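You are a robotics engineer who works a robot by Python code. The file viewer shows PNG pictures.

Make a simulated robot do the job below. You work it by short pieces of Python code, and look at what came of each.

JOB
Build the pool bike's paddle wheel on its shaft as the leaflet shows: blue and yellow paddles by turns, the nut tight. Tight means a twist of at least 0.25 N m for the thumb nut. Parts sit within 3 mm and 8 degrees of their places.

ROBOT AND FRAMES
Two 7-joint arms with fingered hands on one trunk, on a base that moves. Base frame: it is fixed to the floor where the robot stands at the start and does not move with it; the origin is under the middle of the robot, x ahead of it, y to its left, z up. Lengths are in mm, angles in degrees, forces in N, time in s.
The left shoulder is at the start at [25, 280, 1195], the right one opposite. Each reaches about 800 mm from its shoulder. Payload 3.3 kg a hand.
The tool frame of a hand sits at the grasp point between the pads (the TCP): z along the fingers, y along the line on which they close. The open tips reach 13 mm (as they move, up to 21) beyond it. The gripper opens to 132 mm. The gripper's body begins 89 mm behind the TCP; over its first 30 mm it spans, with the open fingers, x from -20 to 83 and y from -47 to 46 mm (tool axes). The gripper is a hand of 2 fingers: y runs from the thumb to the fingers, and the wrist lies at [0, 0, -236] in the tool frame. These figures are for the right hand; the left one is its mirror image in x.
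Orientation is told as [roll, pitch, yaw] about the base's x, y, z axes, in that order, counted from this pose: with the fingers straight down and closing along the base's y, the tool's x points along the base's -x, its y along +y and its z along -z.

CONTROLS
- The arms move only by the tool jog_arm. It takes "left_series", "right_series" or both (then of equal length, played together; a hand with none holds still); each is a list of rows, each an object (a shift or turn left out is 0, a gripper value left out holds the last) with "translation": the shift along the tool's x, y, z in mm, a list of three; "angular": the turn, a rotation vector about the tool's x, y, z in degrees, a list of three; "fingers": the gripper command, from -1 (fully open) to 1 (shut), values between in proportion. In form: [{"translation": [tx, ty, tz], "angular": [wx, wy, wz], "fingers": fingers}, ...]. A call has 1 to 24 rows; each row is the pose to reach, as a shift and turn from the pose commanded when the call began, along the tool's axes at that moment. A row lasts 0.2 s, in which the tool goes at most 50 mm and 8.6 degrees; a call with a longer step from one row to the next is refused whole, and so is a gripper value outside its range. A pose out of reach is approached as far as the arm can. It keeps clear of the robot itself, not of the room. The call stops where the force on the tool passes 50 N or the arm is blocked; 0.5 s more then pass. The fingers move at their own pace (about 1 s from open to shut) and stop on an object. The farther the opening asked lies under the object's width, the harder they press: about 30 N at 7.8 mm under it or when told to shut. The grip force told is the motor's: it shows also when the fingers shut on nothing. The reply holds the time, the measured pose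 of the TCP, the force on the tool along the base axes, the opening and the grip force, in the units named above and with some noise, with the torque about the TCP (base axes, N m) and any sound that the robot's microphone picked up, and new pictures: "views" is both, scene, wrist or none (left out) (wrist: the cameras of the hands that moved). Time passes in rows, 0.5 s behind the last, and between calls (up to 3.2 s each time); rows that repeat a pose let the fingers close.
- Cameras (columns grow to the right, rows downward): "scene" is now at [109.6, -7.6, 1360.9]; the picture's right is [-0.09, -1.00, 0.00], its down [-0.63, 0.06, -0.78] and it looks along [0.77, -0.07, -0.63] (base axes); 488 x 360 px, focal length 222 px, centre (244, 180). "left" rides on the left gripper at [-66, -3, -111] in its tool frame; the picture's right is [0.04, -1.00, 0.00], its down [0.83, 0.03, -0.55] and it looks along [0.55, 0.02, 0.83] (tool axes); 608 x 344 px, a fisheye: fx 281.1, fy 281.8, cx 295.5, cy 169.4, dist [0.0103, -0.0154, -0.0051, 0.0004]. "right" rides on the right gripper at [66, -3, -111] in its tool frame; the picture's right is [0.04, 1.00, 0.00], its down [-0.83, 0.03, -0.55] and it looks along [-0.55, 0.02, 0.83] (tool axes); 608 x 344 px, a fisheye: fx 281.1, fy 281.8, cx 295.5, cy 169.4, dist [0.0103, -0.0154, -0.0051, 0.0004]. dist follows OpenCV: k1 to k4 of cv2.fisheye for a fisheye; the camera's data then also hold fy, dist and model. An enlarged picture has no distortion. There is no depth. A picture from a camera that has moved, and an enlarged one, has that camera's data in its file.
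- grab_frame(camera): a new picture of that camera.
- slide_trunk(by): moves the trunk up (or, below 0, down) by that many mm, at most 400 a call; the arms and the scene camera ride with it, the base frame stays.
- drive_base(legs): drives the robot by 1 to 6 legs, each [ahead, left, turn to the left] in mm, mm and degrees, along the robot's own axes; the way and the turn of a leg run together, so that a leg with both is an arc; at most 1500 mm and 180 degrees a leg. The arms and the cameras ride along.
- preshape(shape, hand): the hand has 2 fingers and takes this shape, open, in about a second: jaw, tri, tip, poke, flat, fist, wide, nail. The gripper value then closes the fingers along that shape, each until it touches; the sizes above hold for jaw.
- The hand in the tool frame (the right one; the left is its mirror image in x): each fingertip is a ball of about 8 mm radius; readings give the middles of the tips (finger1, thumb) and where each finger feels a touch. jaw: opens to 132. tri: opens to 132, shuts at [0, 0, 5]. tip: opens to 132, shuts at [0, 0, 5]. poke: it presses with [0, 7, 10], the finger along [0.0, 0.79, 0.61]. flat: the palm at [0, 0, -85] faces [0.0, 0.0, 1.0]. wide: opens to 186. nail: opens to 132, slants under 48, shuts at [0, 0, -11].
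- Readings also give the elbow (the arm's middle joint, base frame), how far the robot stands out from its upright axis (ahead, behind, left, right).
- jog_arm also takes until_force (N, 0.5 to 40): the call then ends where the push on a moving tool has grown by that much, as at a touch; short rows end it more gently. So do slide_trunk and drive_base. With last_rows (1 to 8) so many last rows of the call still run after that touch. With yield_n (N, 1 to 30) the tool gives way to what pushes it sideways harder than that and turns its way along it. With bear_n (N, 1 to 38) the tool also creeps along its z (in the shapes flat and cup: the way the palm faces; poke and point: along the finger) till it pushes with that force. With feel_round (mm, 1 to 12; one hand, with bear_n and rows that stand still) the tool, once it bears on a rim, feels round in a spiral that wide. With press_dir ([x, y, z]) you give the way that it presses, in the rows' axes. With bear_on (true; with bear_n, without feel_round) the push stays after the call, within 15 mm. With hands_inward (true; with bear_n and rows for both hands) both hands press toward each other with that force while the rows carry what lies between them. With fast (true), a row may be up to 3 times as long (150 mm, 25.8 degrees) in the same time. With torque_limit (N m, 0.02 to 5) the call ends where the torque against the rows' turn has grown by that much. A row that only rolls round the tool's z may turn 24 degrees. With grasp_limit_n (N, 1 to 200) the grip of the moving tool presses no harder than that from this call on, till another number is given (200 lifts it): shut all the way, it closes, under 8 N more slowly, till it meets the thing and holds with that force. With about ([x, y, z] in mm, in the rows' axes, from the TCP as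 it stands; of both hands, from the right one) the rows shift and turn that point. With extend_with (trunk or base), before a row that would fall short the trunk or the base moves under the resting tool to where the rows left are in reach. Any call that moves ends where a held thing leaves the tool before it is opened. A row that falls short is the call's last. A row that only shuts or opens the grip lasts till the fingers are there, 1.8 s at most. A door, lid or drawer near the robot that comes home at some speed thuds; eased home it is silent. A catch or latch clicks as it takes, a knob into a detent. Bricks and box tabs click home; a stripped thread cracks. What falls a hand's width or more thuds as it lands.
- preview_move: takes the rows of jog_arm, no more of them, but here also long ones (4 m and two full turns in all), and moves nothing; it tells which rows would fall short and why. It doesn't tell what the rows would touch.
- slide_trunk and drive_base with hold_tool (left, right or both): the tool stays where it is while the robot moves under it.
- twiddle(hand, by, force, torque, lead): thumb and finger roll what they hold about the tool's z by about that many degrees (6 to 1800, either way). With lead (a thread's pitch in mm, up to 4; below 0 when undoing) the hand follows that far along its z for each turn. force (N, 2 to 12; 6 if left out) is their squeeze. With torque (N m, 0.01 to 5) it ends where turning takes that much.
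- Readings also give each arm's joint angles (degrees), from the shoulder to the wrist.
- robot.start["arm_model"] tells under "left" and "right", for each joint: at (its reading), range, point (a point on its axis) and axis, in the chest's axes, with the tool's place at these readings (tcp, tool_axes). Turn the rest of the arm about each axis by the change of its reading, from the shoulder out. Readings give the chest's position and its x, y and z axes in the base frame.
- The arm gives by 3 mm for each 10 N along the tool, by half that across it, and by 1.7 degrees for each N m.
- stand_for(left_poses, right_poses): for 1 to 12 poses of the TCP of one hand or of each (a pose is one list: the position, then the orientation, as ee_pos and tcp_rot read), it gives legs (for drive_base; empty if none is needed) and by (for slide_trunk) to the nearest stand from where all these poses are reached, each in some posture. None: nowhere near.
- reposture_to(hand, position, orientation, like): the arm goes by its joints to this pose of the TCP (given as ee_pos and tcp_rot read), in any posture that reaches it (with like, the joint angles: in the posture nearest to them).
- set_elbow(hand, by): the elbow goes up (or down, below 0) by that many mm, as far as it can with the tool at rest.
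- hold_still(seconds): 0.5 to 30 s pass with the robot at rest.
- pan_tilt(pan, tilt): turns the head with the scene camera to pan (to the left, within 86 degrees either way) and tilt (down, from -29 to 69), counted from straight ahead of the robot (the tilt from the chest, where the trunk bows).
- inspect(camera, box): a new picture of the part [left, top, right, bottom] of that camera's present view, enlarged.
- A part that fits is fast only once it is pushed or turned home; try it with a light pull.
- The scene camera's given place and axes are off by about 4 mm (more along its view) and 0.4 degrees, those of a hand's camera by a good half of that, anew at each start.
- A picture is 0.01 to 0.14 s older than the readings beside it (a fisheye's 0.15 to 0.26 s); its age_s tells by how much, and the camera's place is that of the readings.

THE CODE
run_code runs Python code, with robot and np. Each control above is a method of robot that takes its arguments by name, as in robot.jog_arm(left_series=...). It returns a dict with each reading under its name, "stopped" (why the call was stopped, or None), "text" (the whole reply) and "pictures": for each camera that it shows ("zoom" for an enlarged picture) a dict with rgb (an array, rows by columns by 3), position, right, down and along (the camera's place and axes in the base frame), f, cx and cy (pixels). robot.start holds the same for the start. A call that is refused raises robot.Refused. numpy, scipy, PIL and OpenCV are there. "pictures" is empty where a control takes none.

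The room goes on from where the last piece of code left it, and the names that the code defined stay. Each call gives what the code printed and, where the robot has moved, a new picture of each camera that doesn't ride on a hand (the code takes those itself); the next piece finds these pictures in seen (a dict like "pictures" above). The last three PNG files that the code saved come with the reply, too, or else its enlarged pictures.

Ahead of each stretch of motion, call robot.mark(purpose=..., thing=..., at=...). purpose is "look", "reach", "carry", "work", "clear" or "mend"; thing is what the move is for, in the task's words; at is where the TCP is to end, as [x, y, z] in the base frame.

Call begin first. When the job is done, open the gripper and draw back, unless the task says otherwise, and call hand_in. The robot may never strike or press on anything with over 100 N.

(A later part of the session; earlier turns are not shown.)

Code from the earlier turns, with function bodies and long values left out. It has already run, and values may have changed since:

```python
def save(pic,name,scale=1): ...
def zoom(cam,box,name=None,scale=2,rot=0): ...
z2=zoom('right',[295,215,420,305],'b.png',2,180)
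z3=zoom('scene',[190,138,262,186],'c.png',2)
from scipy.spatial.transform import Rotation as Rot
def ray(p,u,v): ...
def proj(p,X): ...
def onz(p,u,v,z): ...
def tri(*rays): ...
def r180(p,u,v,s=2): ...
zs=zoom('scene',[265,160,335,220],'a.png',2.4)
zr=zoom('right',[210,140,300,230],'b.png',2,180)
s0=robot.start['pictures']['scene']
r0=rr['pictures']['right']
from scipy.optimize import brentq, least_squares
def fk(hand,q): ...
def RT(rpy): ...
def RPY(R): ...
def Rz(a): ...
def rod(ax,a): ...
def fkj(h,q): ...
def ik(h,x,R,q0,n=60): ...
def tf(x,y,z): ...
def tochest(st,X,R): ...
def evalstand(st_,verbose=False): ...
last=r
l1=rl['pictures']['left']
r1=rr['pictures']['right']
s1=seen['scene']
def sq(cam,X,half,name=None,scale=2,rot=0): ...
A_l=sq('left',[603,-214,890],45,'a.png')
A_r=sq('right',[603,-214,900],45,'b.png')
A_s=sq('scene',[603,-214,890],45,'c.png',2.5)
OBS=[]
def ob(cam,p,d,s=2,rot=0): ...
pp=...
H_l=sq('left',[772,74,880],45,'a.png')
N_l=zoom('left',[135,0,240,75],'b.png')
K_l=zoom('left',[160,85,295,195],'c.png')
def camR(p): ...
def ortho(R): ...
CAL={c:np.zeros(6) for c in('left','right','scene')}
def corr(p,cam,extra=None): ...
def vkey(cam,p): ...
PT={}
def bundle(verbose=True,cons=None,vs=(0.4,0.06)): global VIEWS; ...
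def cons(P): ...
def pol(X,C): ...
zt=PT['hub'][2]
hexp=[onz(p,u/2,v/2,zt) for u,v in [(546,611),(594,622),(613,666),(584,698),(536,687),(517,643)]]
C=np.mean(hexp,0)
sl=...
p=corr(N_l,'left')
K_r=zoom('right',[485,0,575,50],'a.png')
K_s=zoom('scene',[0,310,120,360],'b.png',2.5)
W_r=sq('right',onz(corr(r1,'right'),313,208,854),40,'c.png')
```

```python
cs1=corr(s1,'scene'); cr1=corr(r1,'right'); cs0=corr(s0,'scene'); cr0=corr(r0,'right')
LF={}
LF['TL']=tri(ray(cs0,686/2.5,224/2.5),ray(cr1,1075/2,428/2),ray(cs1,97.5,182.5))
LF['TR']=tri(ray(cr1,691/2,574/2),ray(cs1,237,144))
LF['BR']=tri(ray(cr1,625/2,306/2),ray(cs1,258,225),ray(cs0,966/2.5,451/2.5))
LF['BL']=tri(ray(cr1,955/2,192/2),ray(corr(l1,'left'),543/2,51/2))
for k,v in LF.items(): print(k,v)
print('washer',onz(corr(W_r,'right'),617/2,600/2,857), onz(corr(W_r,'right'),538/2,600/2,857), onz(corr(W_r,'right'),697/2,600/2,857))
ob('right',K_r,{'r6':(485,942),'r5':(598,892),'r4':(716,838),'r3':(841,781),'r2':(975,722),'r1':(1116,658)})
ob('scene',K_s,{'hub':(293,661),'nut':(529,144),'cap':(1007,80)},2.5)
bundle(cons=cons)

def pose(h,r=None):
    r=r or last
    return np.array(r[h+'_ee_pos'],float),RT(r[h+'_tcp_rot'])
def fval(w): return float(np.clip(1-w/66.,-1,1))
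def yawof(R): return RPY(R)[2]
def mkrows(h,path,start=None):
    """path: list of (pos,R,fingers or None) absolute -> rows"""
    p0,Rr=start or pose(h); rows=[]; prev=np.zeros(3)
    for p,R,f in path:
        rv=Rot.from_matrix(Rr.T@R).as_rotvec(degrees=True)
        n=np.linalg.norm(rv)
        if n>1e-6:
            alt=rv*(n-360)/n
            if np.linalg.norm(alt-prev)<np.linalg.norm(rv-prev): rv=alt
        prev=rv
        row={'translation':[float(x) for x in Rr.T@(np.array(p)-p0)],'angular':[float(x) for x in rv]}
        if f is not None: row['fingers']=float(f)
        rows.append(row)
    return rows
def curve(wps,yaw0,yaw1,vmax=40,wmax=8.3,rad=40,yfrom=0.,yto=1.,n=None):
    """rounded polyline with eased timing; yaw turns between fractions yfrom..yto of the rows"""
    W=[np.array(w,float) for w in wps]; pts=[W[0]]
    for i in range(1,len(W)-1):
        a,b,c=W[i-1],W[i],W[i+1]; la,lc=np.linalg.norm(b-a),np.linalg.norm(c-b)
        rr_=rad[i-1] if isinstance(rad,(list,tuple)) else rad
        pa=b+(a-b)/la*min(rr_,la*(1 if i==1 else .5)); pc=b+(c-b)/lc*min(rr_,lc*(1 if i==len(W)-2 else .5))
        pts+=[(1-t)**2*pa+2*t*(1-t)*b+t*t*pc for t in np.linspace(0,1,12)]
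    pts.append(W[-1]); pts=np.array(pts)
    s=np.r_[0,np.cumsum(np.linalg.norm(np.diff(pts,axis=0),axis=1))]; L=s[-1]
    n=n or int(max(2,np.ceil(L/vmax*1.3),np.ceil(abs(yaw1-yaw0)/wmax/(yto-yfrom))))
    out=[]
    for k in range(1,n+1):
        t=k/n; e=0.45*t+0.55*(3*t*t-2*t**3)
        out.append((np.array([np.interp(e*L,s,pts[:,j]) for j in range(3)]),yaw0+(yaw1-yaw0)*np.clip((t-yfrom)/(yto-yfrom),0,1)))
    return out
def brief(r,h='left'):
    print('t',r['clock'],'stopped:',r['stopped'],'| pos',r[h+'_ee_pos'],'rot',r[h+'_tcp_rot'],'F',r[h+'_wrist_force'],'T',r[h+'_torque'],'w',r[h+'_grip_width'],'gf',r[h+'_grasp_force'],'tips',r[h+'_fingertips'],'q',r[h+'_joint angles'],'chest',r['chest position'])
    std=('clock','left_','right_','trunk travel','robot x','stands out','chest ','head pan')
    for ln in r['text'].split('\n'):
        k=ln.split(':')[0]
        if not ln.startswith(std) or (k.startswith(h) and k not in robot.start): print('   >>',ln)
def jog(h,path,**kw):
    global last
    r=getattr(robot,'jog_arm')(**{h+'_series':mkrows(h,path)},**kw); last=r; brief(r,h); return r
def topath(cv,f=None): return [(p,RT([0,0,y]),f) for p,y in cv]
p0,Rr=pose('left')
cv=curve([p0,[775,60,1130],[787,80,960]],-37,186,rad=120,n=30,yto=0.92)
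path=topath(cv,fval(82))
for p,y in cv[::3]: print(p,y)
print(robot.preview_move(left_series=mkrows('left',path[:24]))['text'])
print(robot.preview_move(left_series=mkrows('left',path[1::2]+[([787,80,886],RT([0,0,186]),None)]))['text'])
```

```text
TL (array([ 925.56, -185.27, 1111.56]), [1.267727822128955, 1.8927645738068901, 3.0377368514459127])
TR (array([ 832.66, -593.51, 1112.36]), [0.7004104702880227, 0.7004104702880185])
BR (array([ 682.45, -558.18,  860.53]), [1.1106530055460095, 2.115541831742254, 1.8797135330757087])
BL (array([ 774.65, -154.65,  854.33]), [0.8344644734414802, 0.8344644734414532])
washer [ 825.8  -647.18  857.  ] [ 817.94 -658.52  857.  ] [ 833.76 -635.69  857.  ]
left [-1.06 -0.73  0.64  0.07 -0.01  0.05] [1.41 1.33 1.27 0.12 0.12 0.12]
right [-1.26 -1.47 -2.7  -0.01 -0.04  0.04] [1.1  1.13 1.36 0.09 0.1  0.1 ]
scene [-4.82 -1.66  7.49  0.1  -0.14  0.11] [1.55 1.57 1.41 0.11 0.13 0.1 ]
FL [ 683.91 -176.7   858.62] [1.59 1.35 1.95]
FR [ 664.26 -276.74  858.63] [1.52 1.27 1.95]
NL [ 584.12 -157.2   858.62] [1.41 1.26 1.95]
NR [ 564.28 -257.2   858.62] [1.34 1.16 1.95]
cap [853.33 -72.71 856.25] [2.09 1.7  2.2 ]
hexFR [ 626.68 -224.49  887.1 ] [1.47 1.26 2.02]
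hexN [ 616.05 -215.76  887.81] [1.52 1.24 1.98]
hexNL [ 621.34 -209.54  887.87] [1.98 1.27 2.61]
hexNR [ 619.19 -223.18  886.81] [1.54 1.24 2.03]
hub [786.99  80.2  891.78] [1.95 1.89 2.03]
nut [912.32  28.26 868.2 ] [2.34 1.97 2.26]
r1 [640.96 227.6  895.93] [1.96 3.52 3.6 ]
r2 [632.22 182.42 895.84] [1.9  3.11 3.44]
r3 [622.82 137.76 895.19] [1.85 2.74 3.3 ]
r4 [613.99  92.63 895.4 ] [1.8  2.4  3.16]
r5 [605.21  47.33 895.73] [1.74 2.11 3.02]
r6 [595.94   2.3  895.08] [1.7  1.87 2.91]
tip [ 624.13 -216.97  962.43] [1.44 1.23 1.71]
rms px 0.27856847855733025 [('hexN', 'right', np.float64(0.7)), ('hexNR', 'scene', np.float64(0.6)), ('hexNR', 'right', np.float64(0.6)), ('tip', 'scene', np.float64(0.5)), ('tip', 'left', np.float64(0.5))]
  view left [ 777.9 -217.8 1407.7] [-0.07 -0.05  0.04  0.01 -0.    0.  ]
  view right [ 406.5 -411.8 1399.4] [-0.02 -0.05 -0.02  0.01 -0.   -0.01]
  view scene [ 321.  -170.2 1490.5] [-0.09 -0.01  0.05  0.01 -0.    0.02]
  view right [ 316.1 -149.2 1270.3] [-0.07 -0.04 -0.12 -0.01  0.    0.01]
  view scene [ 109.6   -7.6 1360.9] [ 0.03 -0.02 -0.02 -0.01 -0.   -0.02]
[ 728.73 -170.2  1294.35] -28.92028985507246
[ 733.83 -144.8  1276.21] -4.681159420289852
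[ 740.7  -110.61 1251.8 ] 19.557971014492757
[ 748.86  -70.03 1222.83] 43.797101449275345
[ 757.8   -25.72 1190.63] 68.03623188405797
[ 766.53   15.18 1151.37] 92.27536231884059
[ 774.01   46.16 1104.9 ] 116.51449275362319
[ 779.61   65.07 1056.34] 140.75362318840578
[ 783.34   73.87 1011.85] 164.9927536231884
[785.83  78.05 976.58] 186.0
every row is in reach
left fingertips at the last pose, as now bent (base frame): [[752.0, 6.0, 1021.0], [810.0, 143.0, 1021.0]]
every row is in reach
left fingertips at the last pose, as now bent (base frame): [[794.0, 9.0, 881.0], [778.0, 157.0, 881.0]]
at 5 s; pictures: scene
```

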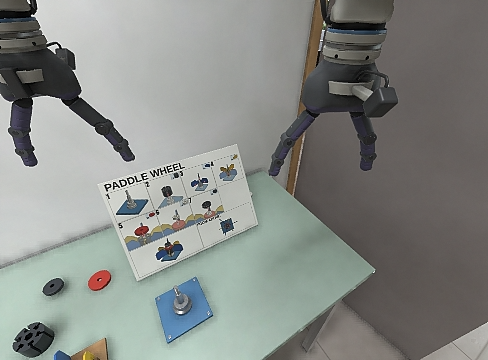

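```python
robot.mark(purpose='reach',thing='hub',at=[787,80,886])
cv=curve([p0,[750,-10,1160]],-37,95,n=16)
r=jog('left',topath(cv,fval(82)))
l2=robot.grab_frame(camera='left')['pictures']['left']; save(l2,'l.png',2)
```

```text
t 9.4 stopped: None | pos [749.2, -8.2, 1160.1] rot [0.0, 0.2, 95.1] F [0.3, 0.0, -0.7] T [0.0, 0.0, 0.05] w 81.6 gf 0.0 tips [[-0.2, 48.3, 6.5], [0.0, -48.9, 4.8]] q [142.6, 48.6, -132.0, 110.8, -79.4, 29.8, 4.6] chest [246.8, -104.0, 1323.7]
   >> left joints allow a turn about the tool's z of: [170.0, -160.0]
at 9 s; pictures: scene, l.png
```

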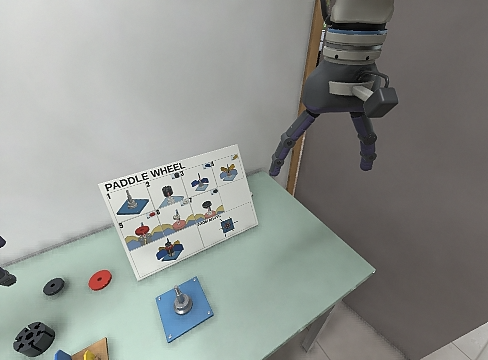

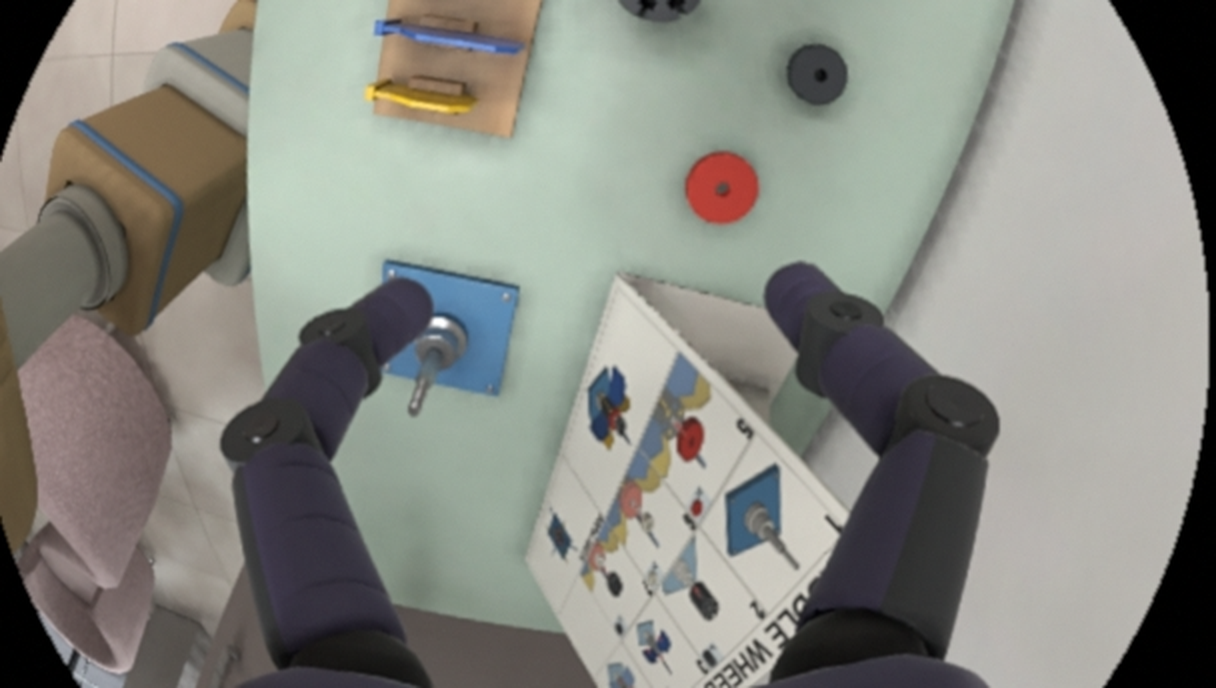

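```python
B1=zoom('left',[180,120,275,215],'a.png')
B2=zoom('left',[325,5,440,120],'b.png')
B3=zoom('left',[175,0,275,75],'c.png')
```

```text
at 9 s; pictures: a.png, b.png, c.png
```

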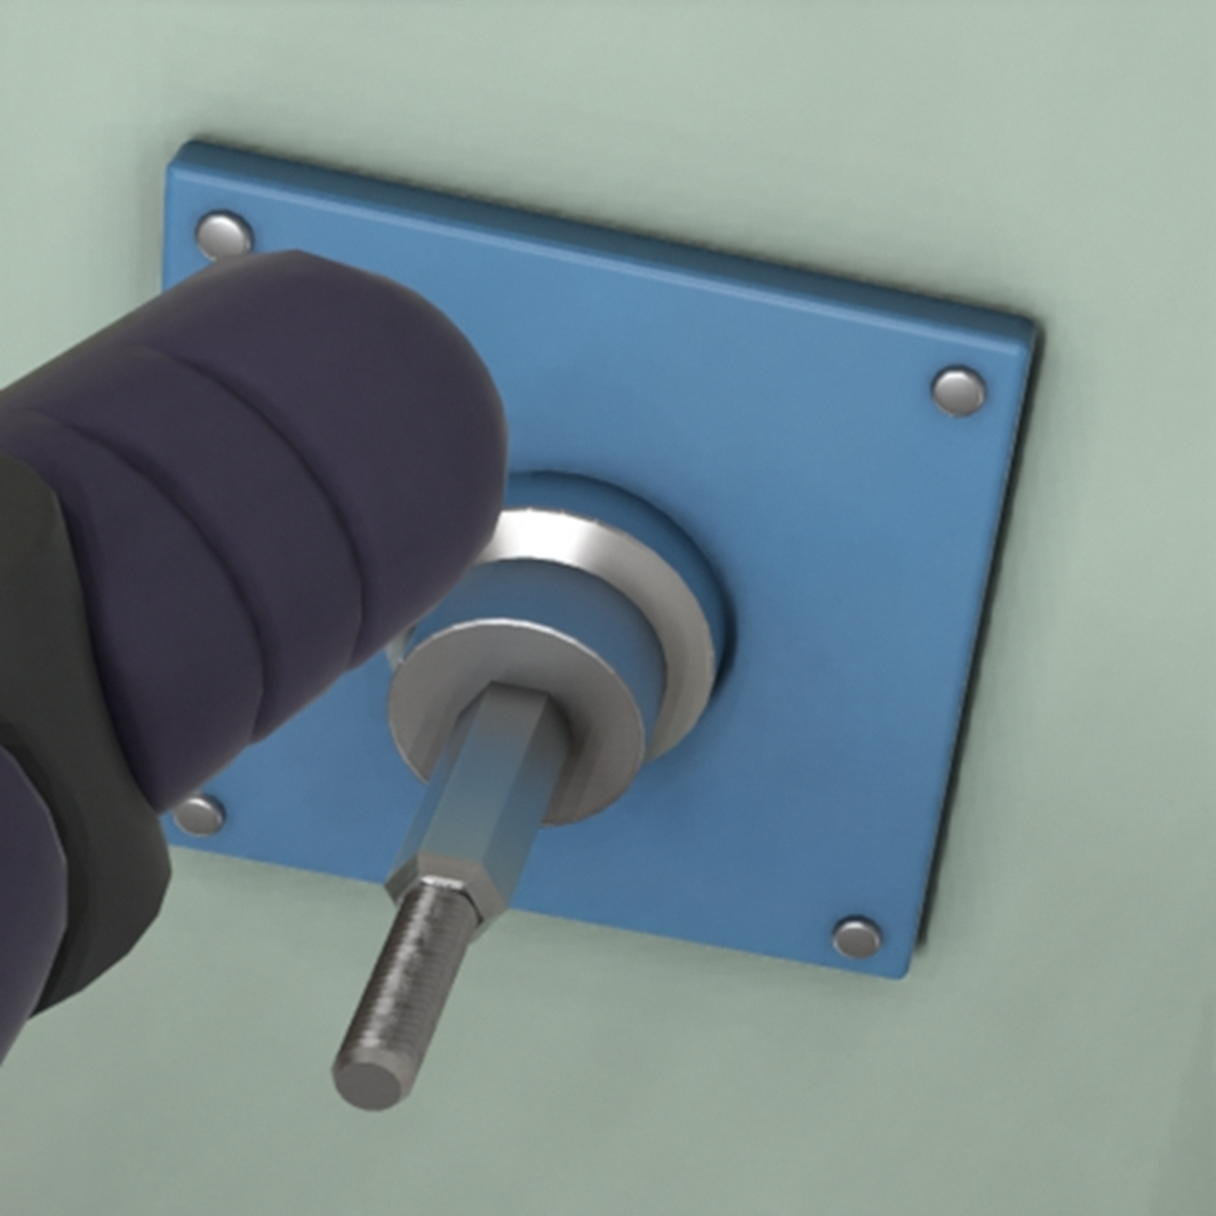

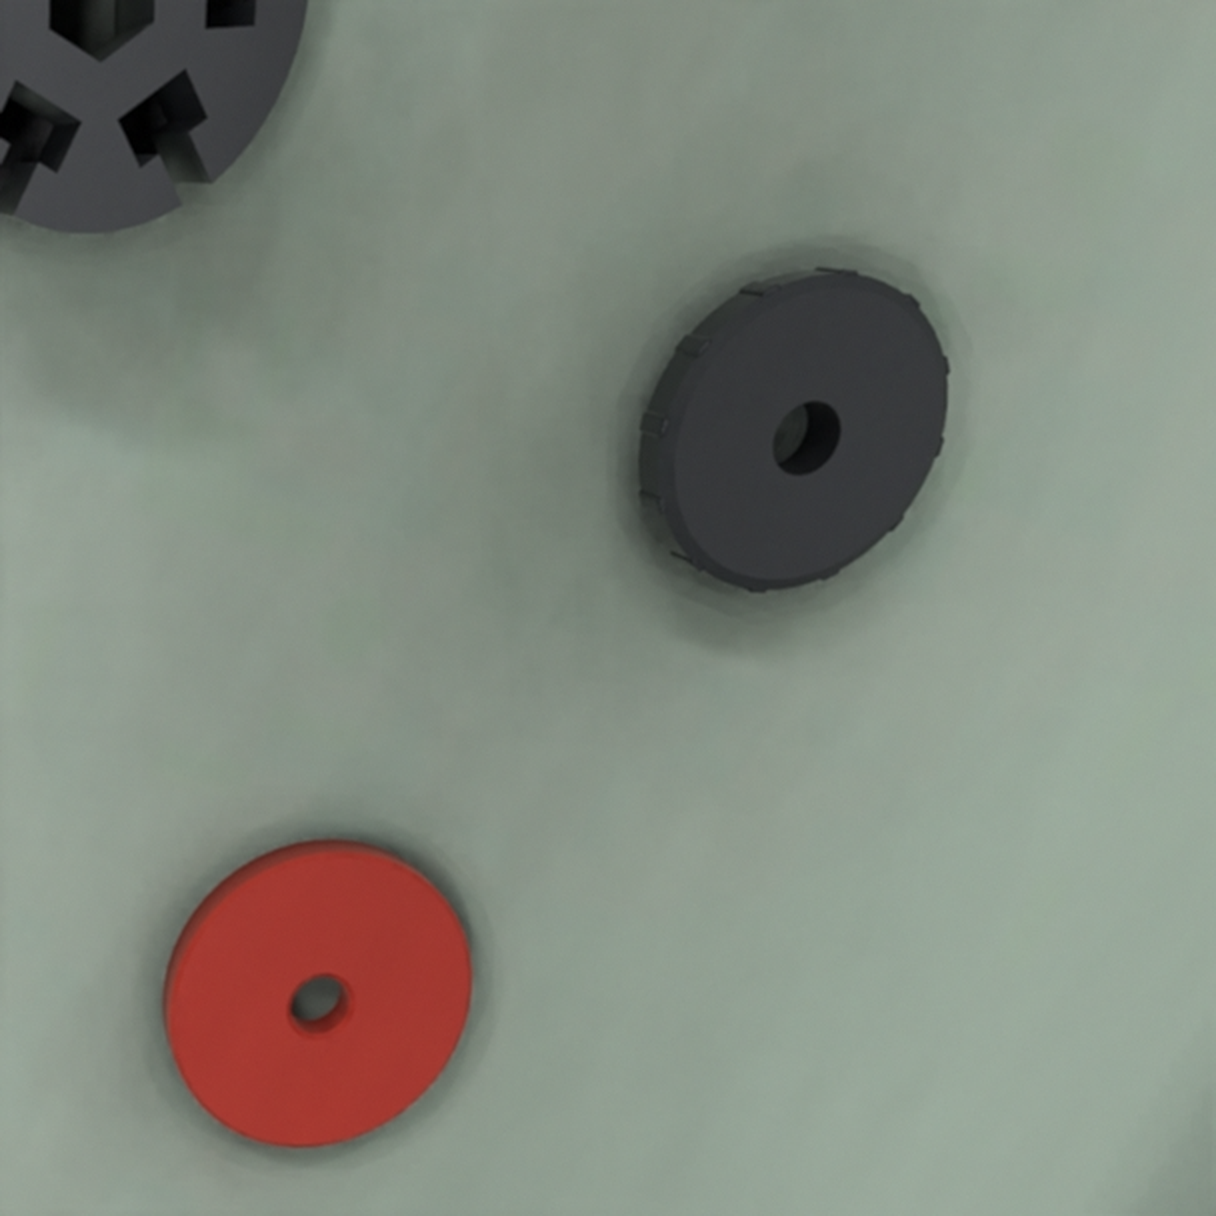

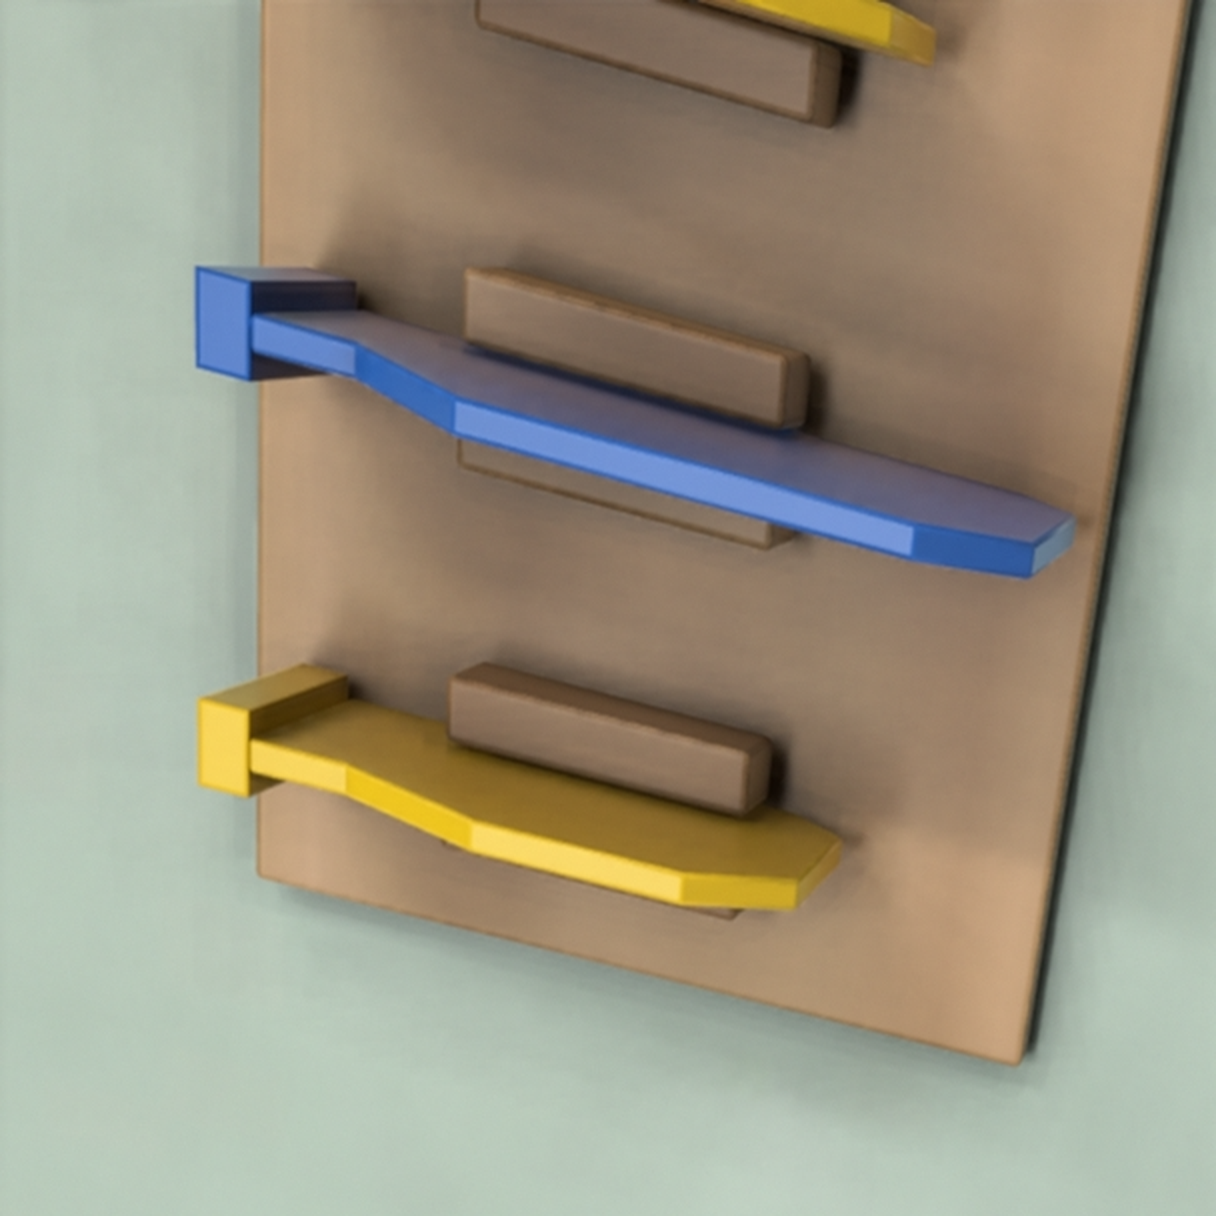

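```python
ob('left',B1,{'NL':(224,238),'FL':(959,393),'FR':(856,940),'NR':(198,817),'tip':(369,1086),'hexNL':(492,683),'hexFL':(548,694)})
ob('left',B2,{'nut':(807,438),'cap':(321,1004)})
ob('left',B3,{'r5':(223,323),'r6':(224,747),'b5a':(356,358),'b5b':(456,416),'b5c':(913,541),'b5d':(1031,559),'y6a':(346,780),'y6b':(471,833),'y6c':(681,888),'y6d':(796,893)})
ob('left',K_l,{'b5a':(833,712),'b5b':(772,706),'b5c':(648,540),'b5d':(630,479),'y6a':(980,635),'y6b':(938,601),'y6c':(877,514),'y6d':(858,454)})
bundle(cons=cons)
p0,Rr=pose('left'); Hh=PT['hub']
cv=curve([p0,[Hh[0]-3,Hh[1]-5,1040],[Hh[0],Hh[1],935]],95,186,rad=90,n=13,yto=0.86)
r=jog('left',topath(cv,fval(82)))
l3=robot.grab_frame(camera='left')['pictures']['left']; save(l3,'l.png',2)
C1=sq('left',Hh,75,'a.png')
```

```text
left [-1.7  -1.27  1.18  0.13 -0.    0.03] [0.75 0.99 1.16 0.09 0.09 0.09]
right [-0.69 -0.54 -2.89  0.01 -0.06  0.04] [0.85 0.98 1.22 0.09 0.09 0.08]
scene [-5.77 -2.62  7.62  0.07 -0.1   0.11] [1.37 1.55 1.29 0.11 0.11 0.09]
FL [ 684.8  -176.5   858.79] [0.52 0.52 1.49]
FR [ 665.06 -276.57  858.79] [0.55 0.57 1.49]
NL [ 584.9  -156.88  858.78] [0.5  0.49 1.49]
NR [ 565.08 -256.98  858.78] [0.53 0.53 1.49]
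b5a [619.71  45.27 893.58] [0.65 0.61 1.87]
b5b [639.11  41.28 921.73] [0.6  0.6  1.78]
b5c [688.75  31.62 921.95] [0.57 0.59 1.75]
b5d [700.34  29.49 909.65] [0.58 0.59 1.8 ]
cap [854.07 -72.49 856.49] [0.74 0.65 1.65]
hexFL [ 630.03 -210.91  887.71] [0.54 0.57 1.58]
hexFR [ 627.5  -224.22  887.25] [0.56 0.56 1.64]
hexN [ 616.87 -215.54  888.05] [0.72 0.53 1.59]
hexNL [ 622.43 -209.37  887.76] [0.53 0.53 1.48]
hexNR [ 620.01 -222.97  887.05] [0.76 0.54 1.65]
hub [787.75  80.35 892.05] [0.73 0.73 1.59]
nut [913.08  28.37 868.49] [0.92 0.73 1.72]
r1 [641.84 227.48 896.17] [1.07 2.81 3.29]
r2 [633.1  182.34 896.08] [1.04 2.42 3.14]
r3 [623.7  137.73 895.43] [1.01 2.05 3.  ]
r4 [614.88  92.64 895.63] [0.99 1.72 2.86]
r5 [605.51  48.03 895.06] [0.64 0.62 1.77]
r6 [596.49   2.8  894.55] [0.61 0.57 1.71]
tip [ 624.92 -216.76  962.99] [0.5 0.5 1.4]
y6a [611.6   -0.15 895.34] [0.63 0.57 1.82]
y6b [629.82  -3.66 906.96] [0.59 0.56 1.75]
y6c [655.57  -8.63 907.91] [0.56 0.55 1.74]
y6d [667.11 -10.87 895.28] [0.56 0.56 1.75]
rms px 0.40050641605592546 [('tip', 'left', np.float64(1.3)), ('y6a', 'left', np.float64(1.1)), ('b5d', 'left', np.float64(0.8)), ('tip', 'scene', np.float64(0.8)), ('y6b', 'left', np.float64(0.7))]
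  view left [ 777.9 -217.8 1407.7] [-0.02  0.25 -0.48 -0.03 -0.02  0.03]
  view right [ 406.5 -411.8 1399.4] [ 0.05 -0.08 -0.03  0.01  0.   -0.02]
  view scene [ 321.  -170.2 1490.5] [-0.12  0.    0.04  0.   -0.01  0.01]
  view right [ 316.1 -149.2 1270.3] [-0.1   0.04 -0.11 -0.01 -0.01  0.02]
  view scene [ 109.6   -7.6 1360.9] [ 0.04 -0.04  0.   -0.    0.01 -0.01]
  view left [ 745.8   57.5 1271.5] [-0.09 -0.35  0.62  0.04  0.02 -0.02]
t 12.4 stopped: None | pos [787.1, 82.0, 935.2] rot [-0.3, -0.2, -174.0] F [-0.3, 0.2, 0.7] T [0.01, 0.02, -0.01] w 81.6 gf 0.1 tips [[-0.2, 48.3, 6.5], [0.0, -48.9, 4.8]] q [99.6, 67.7, -123.1, 99.6, -65.5, -0.6, 73.7] chest [248.7, -103.9, 1322.2]
   >> left joints allow a turn about the tool's z of: [250.0, -100.0]
at 12 s; pictures: scene, l.png, a.png
```

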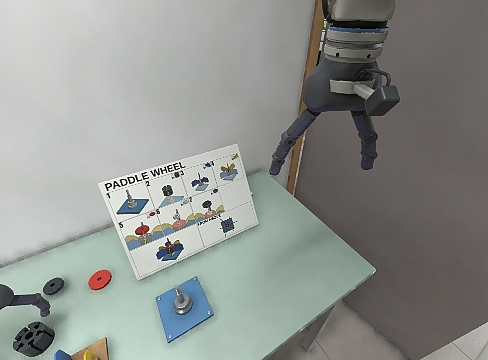

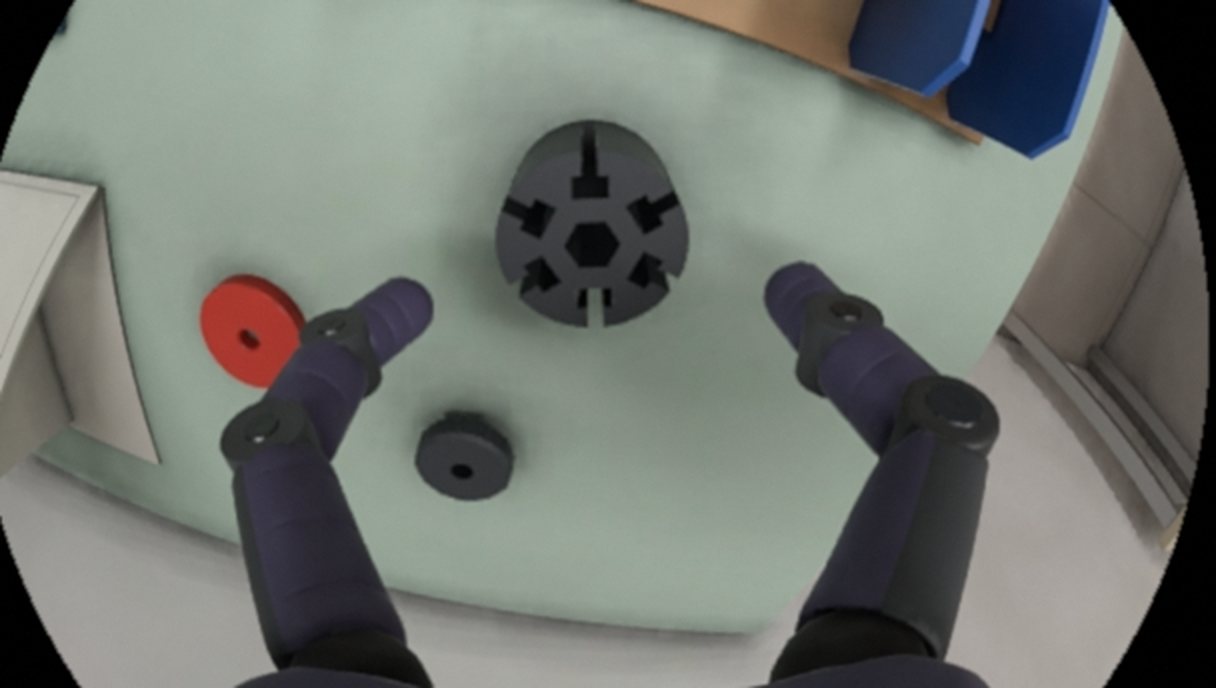

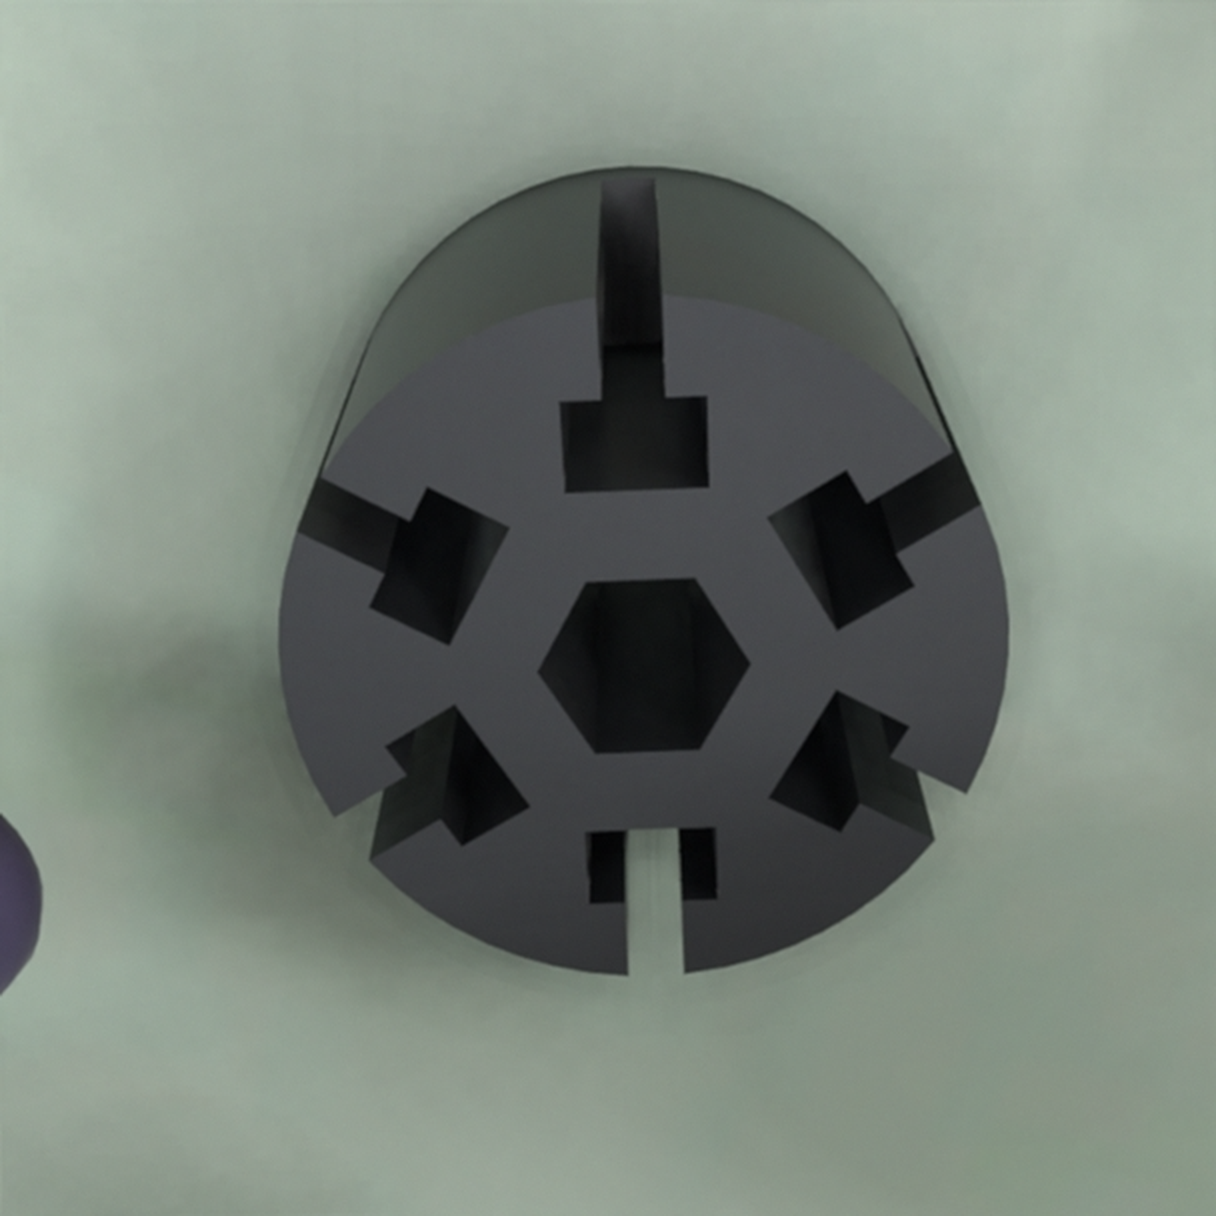

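```python
C2=sq('left',PT['nut'],40,'a.png'); C3=sq('left',PT['cap'],40,'b.png')
ob('left',C1,{'h1':(463,846),'h2':(386,747),'h3':(455,705),'h4':(529,806),'h5':(560,403),'h6':(707,396),'h7':(709,487),'h8':(566,493),'h9':(908,727),'h10':(840,832)})
ob('left',H_l,{'h1':(535,533),'h2':(599,548),'h3':(598,585),'h4':(535,570),'h5':(684,716),'h6':(654,754),'h7':(622,729),'h8':(652,691)})
p=corr(C1,'left')
hx=np.array([onz(p,u/2,v/2,892) for u,v in [(586,582),(696,578),(751,663),(700,749),(596,753),(538,671)]]); c=hx.mean(0); uv=proj(p,c); print(c,uv*2)
OBS.append(('hub','left',C1,uv[0],uv[1]))
bundle(cons=cons)
p=corr(C1,'left'); zt=PT['hub'][2]; C=PT['hub']
print([pol(onz(p,u/2,v/2,zt),C) for u,v in [(586,582),(696,578),(751,663),(700,749),(596,753),(538,671)]])
for s in [[(560,403),(707,396),(709,487),(566,493)],[(847,470),(914,586),(837,631),(767,518)],[(908,727),(840,832),(768,797),(837,690)],[(717,898),(589,903),(586,833),(716,828)],[(463,846),(386,747),(455,705),(529,806)],[(369,607),(428,487),(510,527),(449,645)]]:
    X=np.array([onz(p,u/2,v/2,zt) for u,v in s]); print(pol(X.mean(0),C),[round(float(np.linalg.norm(X[i]-X[i-1])),2) for i in range(4)])
print(pol(onz(p,629/2,975/2,zt),C),pol(onz(p,685/2,972/2,zt),C),pol(onz(p,597/2,297/2,zt),C),pol(onz(p,661/2,295/2,zt),C))
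for z in (846,848,850,852,854): print(z,pol(onz(p,640/2,167/2,z),C),pol(onz(p,628/2,179/2,z),C))
```

```text
[788.17  81.23 892.  ] [644.51 667.39]
left [-1.95 -1.66  0.98  0.1   0.01  0.01] [0.58 0.87 1.12 0.08 0.08 0.08]
right [-0.59 -0.51 -2.89  0.02 -0.04  0.03] [0.84 0.97 1.21 0.09 0.09 0.08]
scene [-5.89 -2.57  7.47  0.07 -0.12  0.09] [1.37 1.53 1.26 0.11 0.11 0.09]
FL [ 684.9  -176.19  858.63] [0.45 0.4  1.46]
FR [ 665.19 -276.29  858.64] [0.51 0.47 1.46]
NL [ 584.96 -156.59  858.63] [0.44 0.4  1.46]
NR [ 565.17 -256.74  858.63] [0.5  0.46 1.46]
b5a [619.75  45.63 893.62] [0.56 0.5  1.84]
b5b [639.14  41.66 921.73] [0.51 0.47 1.74]
b5c [688.76  32.02 921.9 ] [0.45 0.45 1.71]
b5d [700.35  29.9  909.6 ] [0.46 0.45 1.76]
cap [854.2  -72.07 856.32] [0.61 0.47 1.62]
h1 [804.78  66.64 892.05] [0.57 0.47 1.55]
h2 [796.02  60.19 891.96] [0.53 0.46 1.55]
h3 [791.98  65.76 891.87] [0.53 0.47 1.57]
h4 [800.7   72.05 892.01] [0.57 0.48 1.57]
h5 [766.91  73.16 892.26] [0.48 0.48 1.66]
h6 [766.    84.05 891.17] [0.49 0.52 1.72]
h7 [772.86  84.75 891.29] [0.52 0.52 1.7 ]
h8 [773.69  73.91 892.32] [0.5  0.48 1.64]
hexFL [ 630.12 -210.63  887.56] [0.5  0.49 1.56]
hexFR [ 627.61 -223.94  887.1 ] [0.52 0.48 1.62]
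hexN [ 616.96 -215.26  887.91] [0.68 0.44 1.57]
hexNL [ 622.52 -209.09  887.61] [0.48 0.44 1.46]
hexNR [ 620.1  -222.69  886.91] [0.73 0.45 1.63]
hub [787.77  80.82 891.89] [0.54 0.49 1.56]
nut [913.2   28.86 868.31] [0.77 0.54 1.68]
r1 [641.77 228.09 896.09] [0.98 2.75 3.27]
r2 [633.04 182.91 896.  ] [0.95 2.35 3.12]
r3 [623.65 138.25 895.34] [0.94 1.99 2.98]
r4 [614.84  93.12 895.54] [0.92 1.66 2.84]
r5 [605.54  48.39 895.07] [0.55 0.51 1.75]
r6 [596.52   3.16 894.51] [0.54 0.46 1.68]
tip [ 625.01 -216.48  962.87] [0.44 0.41 1.38]
y6a [611.64   0.21 895.3 ] [0.56 0.45 1.78]
y6b [629.85  -3.29 906.91] [0.51 0.43 1.72]
y6c [655.6   -8.25 907.85] [0.47 0.42 1.71]
y6d [667.15 -10.48 895.22] [0.46 0.42 1.71]
rms px 0.3706863410783197 [('tip', 'left', np.float64(1.3)), ('y6a', 'left', np.float64(1.1)), ('tip', 'scene', np.float64(0.8)), ('b5d', 'left', np.float64(0.8)), ('y6b', 'left', np.float64(0.7))]
  view left [ 777.9 -217.8 1407.7] [-0.04  0.39 -0.45 -0.05 -0.03  0.02]
  view right [ 406.5 -411.8 1399.4] [ 0.04 -0.07 -0.04  0.01  0.   -0.02]
  view scene [ 321.  -170.2 1490.5] [-0.12 -0.01  0.04  0.01 -0.01  0.01]
  view right [ 316.1 -149.2 1270.3] [-0.08  0.03 -0.11 -0.   -0.    0.02]
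  view scene [ 109.6   -7.6 1360.9] [ 0.04 -0.04 -0.   -0.    0.01 -0.01]
  view left [ 745.8   57.5 1271.5] [ 0.06 -0.41  0.59  0.05  0.03 -0.02]
  view left [ 720.9   77.2 1047.7] [-0.13 -0.09 -0.01  0.01 -0.01 -0.  ]
[(8.37, -144.4), (8.5, 154.4), (8.67, 95.4), (8.7, 36.5), (8.54, -22.8), (8.38, -83.7)]
(17.92, -174.5) [6.88, 10.93, 6.93, 10.9]
(18.09, 125.3) [7.02, 10.91, 6.93, 10.96]
(18.21, 65.7) [6.8, 10.88, 6.99, 10.96]
(18.25, 6.3) [6.77, 10.97, 6.79, 10.91]
(18.05, -53.4) [6.8, 10.92, 6.91, 10.81]
(17.89, -114.0) [6.91, 10.95, 6.89, 10.99]
(29.17, 1.4) (29.1, 11.1) (28.98, -169.7) (28.95, -178.9)
846 (28.68, -176.5) (27.67, -174.2)
848 (29.07, -176.4) (28.07, -174.2)
850 (29.46, -176.4) (28.47, -174.2)
852 (29.85, -176.4) (28.87, -174.3)
854 (30.24, -176.3) (29.27, -174.3)
at 12 s; pictures: a.png, b.png
```

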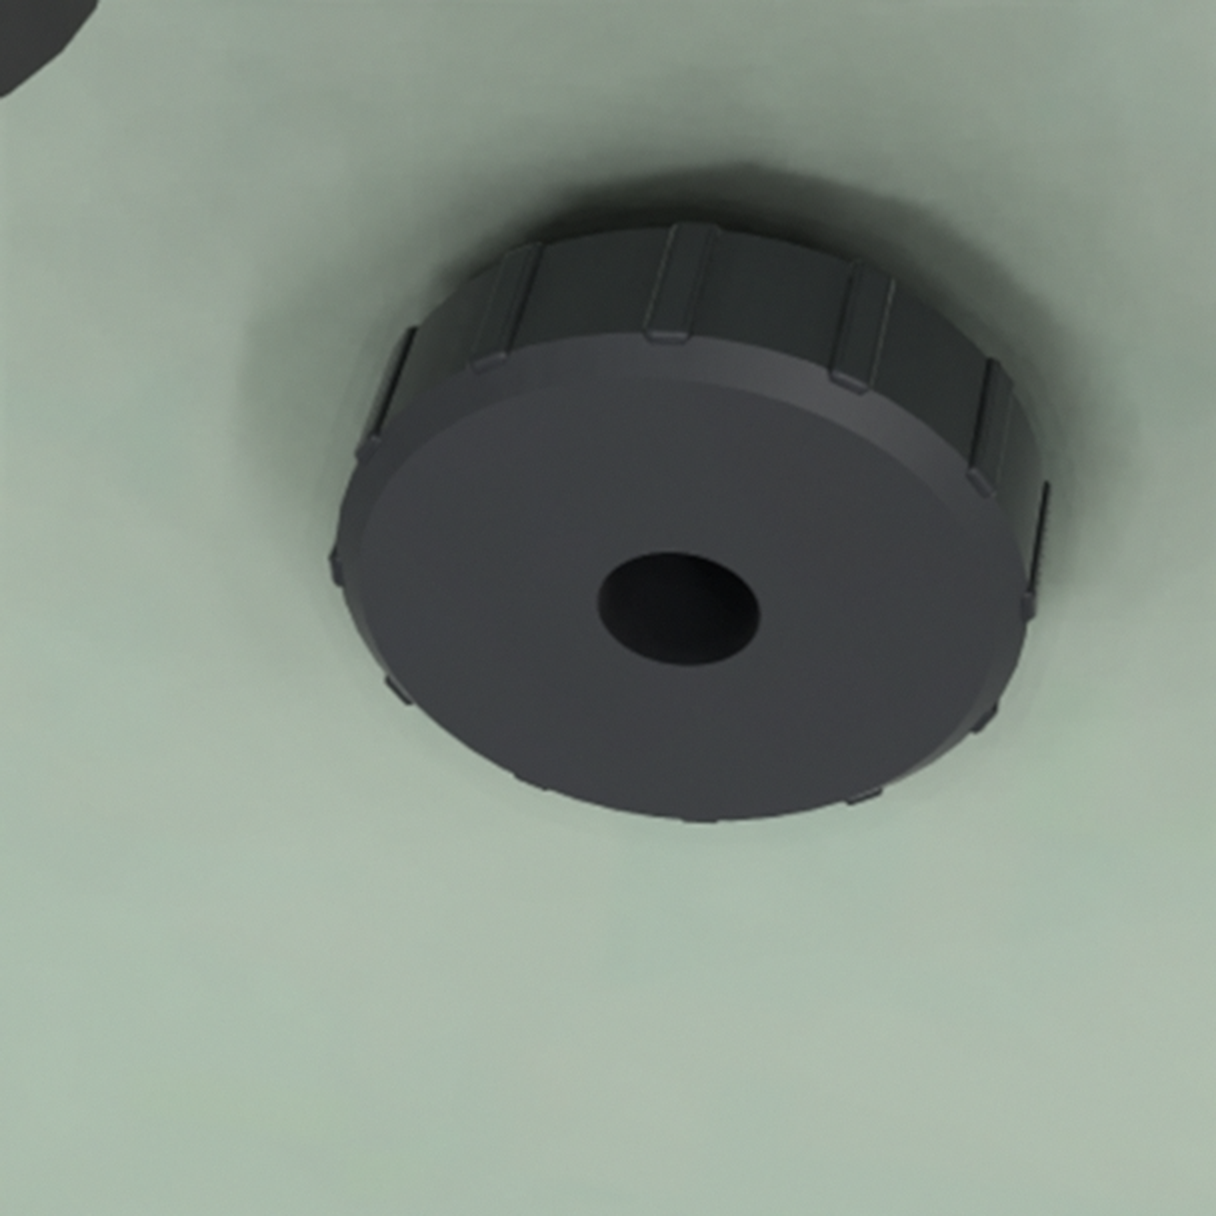

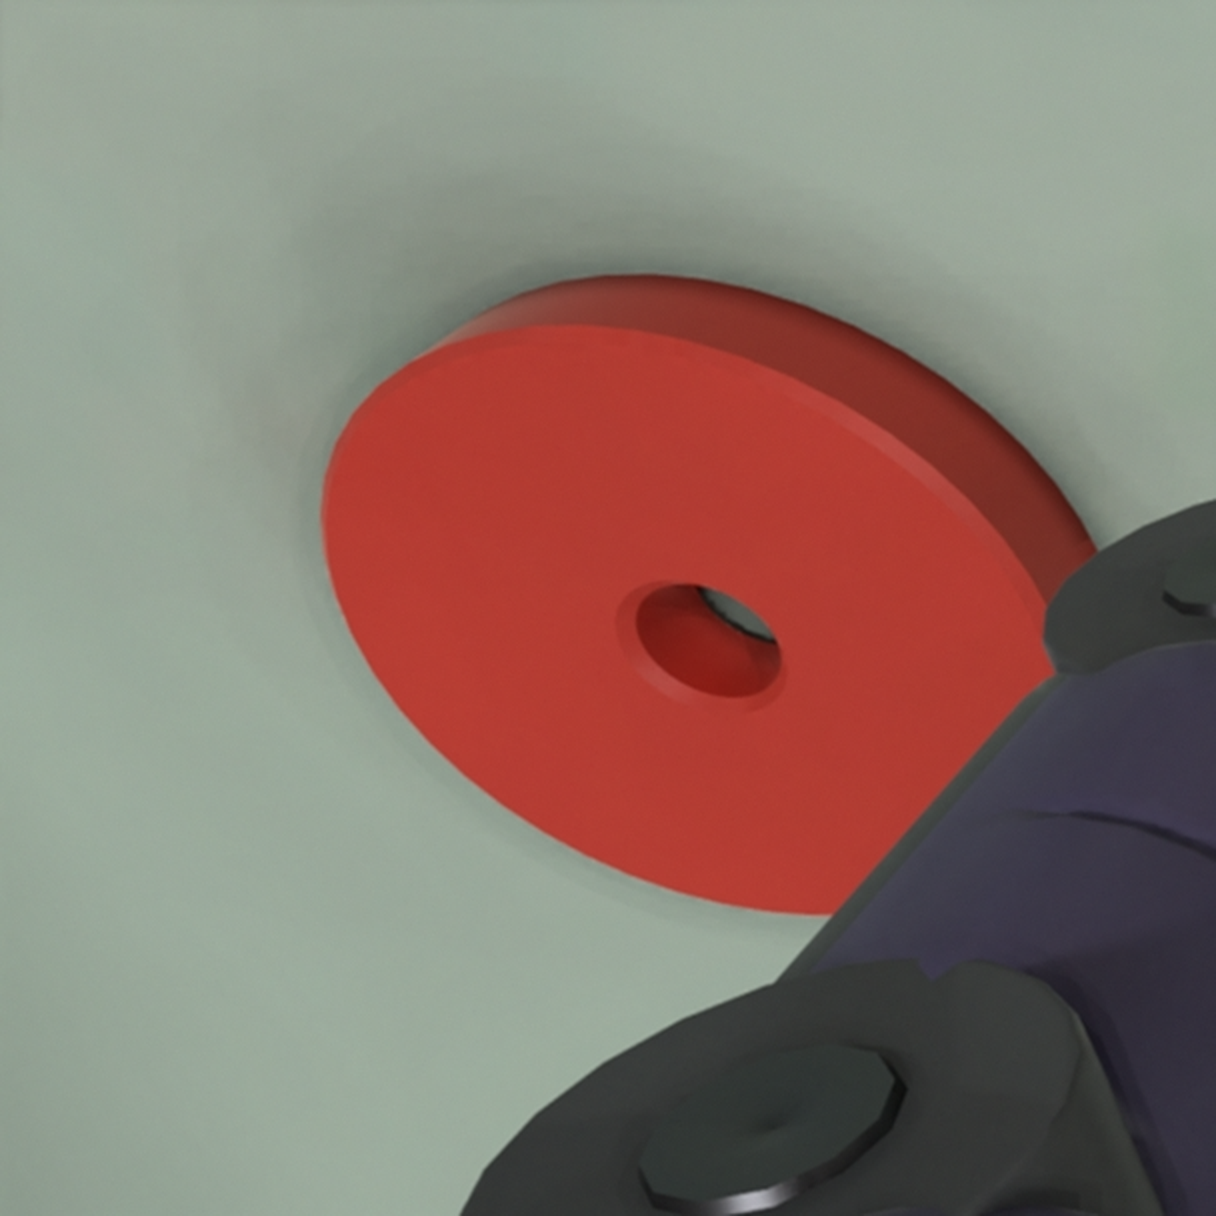

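```python
ob('left',C2,{'nut':(679,609)}); ob('left',C3,{'cap':(701,647)})
bundle(False,cons=cons); Hh=PT['hub']; print(Hh,PT['nut'],PT['cap'],PT['tip'],CAL['left'])
p0,Rr=pose('left')
cv=curve([p0,[Hh[0],Hh[1],883]],186,186,n=4)
path=topath(cv,fval(72)); path+=[(path[-1][0],path[-1][1],fval(72))]+[(path[-1][0],path[-1][1],fval(48))]*2
r=jog('left',path,grasp_limit_n=22)
l4=robot.grab_frame(camera='left')['pictures']['left']; save(l4,'l.png',2)
D1=sq('left',Hh,100,'a.png')
```

```text
[787.52  80.68 892.43] [912.81  28.7  869.07] [853.84 -72.17 857.29] [ 625.04 -216.4   963.3 ] [-2.2  -1.59  1.14  0.1   0.04  0.02]
t 15.3 stopped: None | pos [788.5, 79.9, 884.5] rot [0.2, 0.1, -174.0] F [0.3, -0.1, 0.2] T [0.0, -0.01, -0.02] w 52.4 gf 16.9 tips [[0.3, 33.3, 4.2], [-0.2, -34.9, 3.7]] q [85.9, 64.7, -119.2, 92.8, -56.7, -3.6, 70.4] chest [247.6, -103.1, 1326.5]
   >> left_mean force: [0.07, 0.07, -0.02]
   >> left_touch: [[0.3, 27.9, 4.3], [-0.1, -30.1, 4.3]]
   >> left joints allow a turn about the tool's z of: [250.0, -100.0]
at 15 s; pictures: scene, l.png, a.png
```

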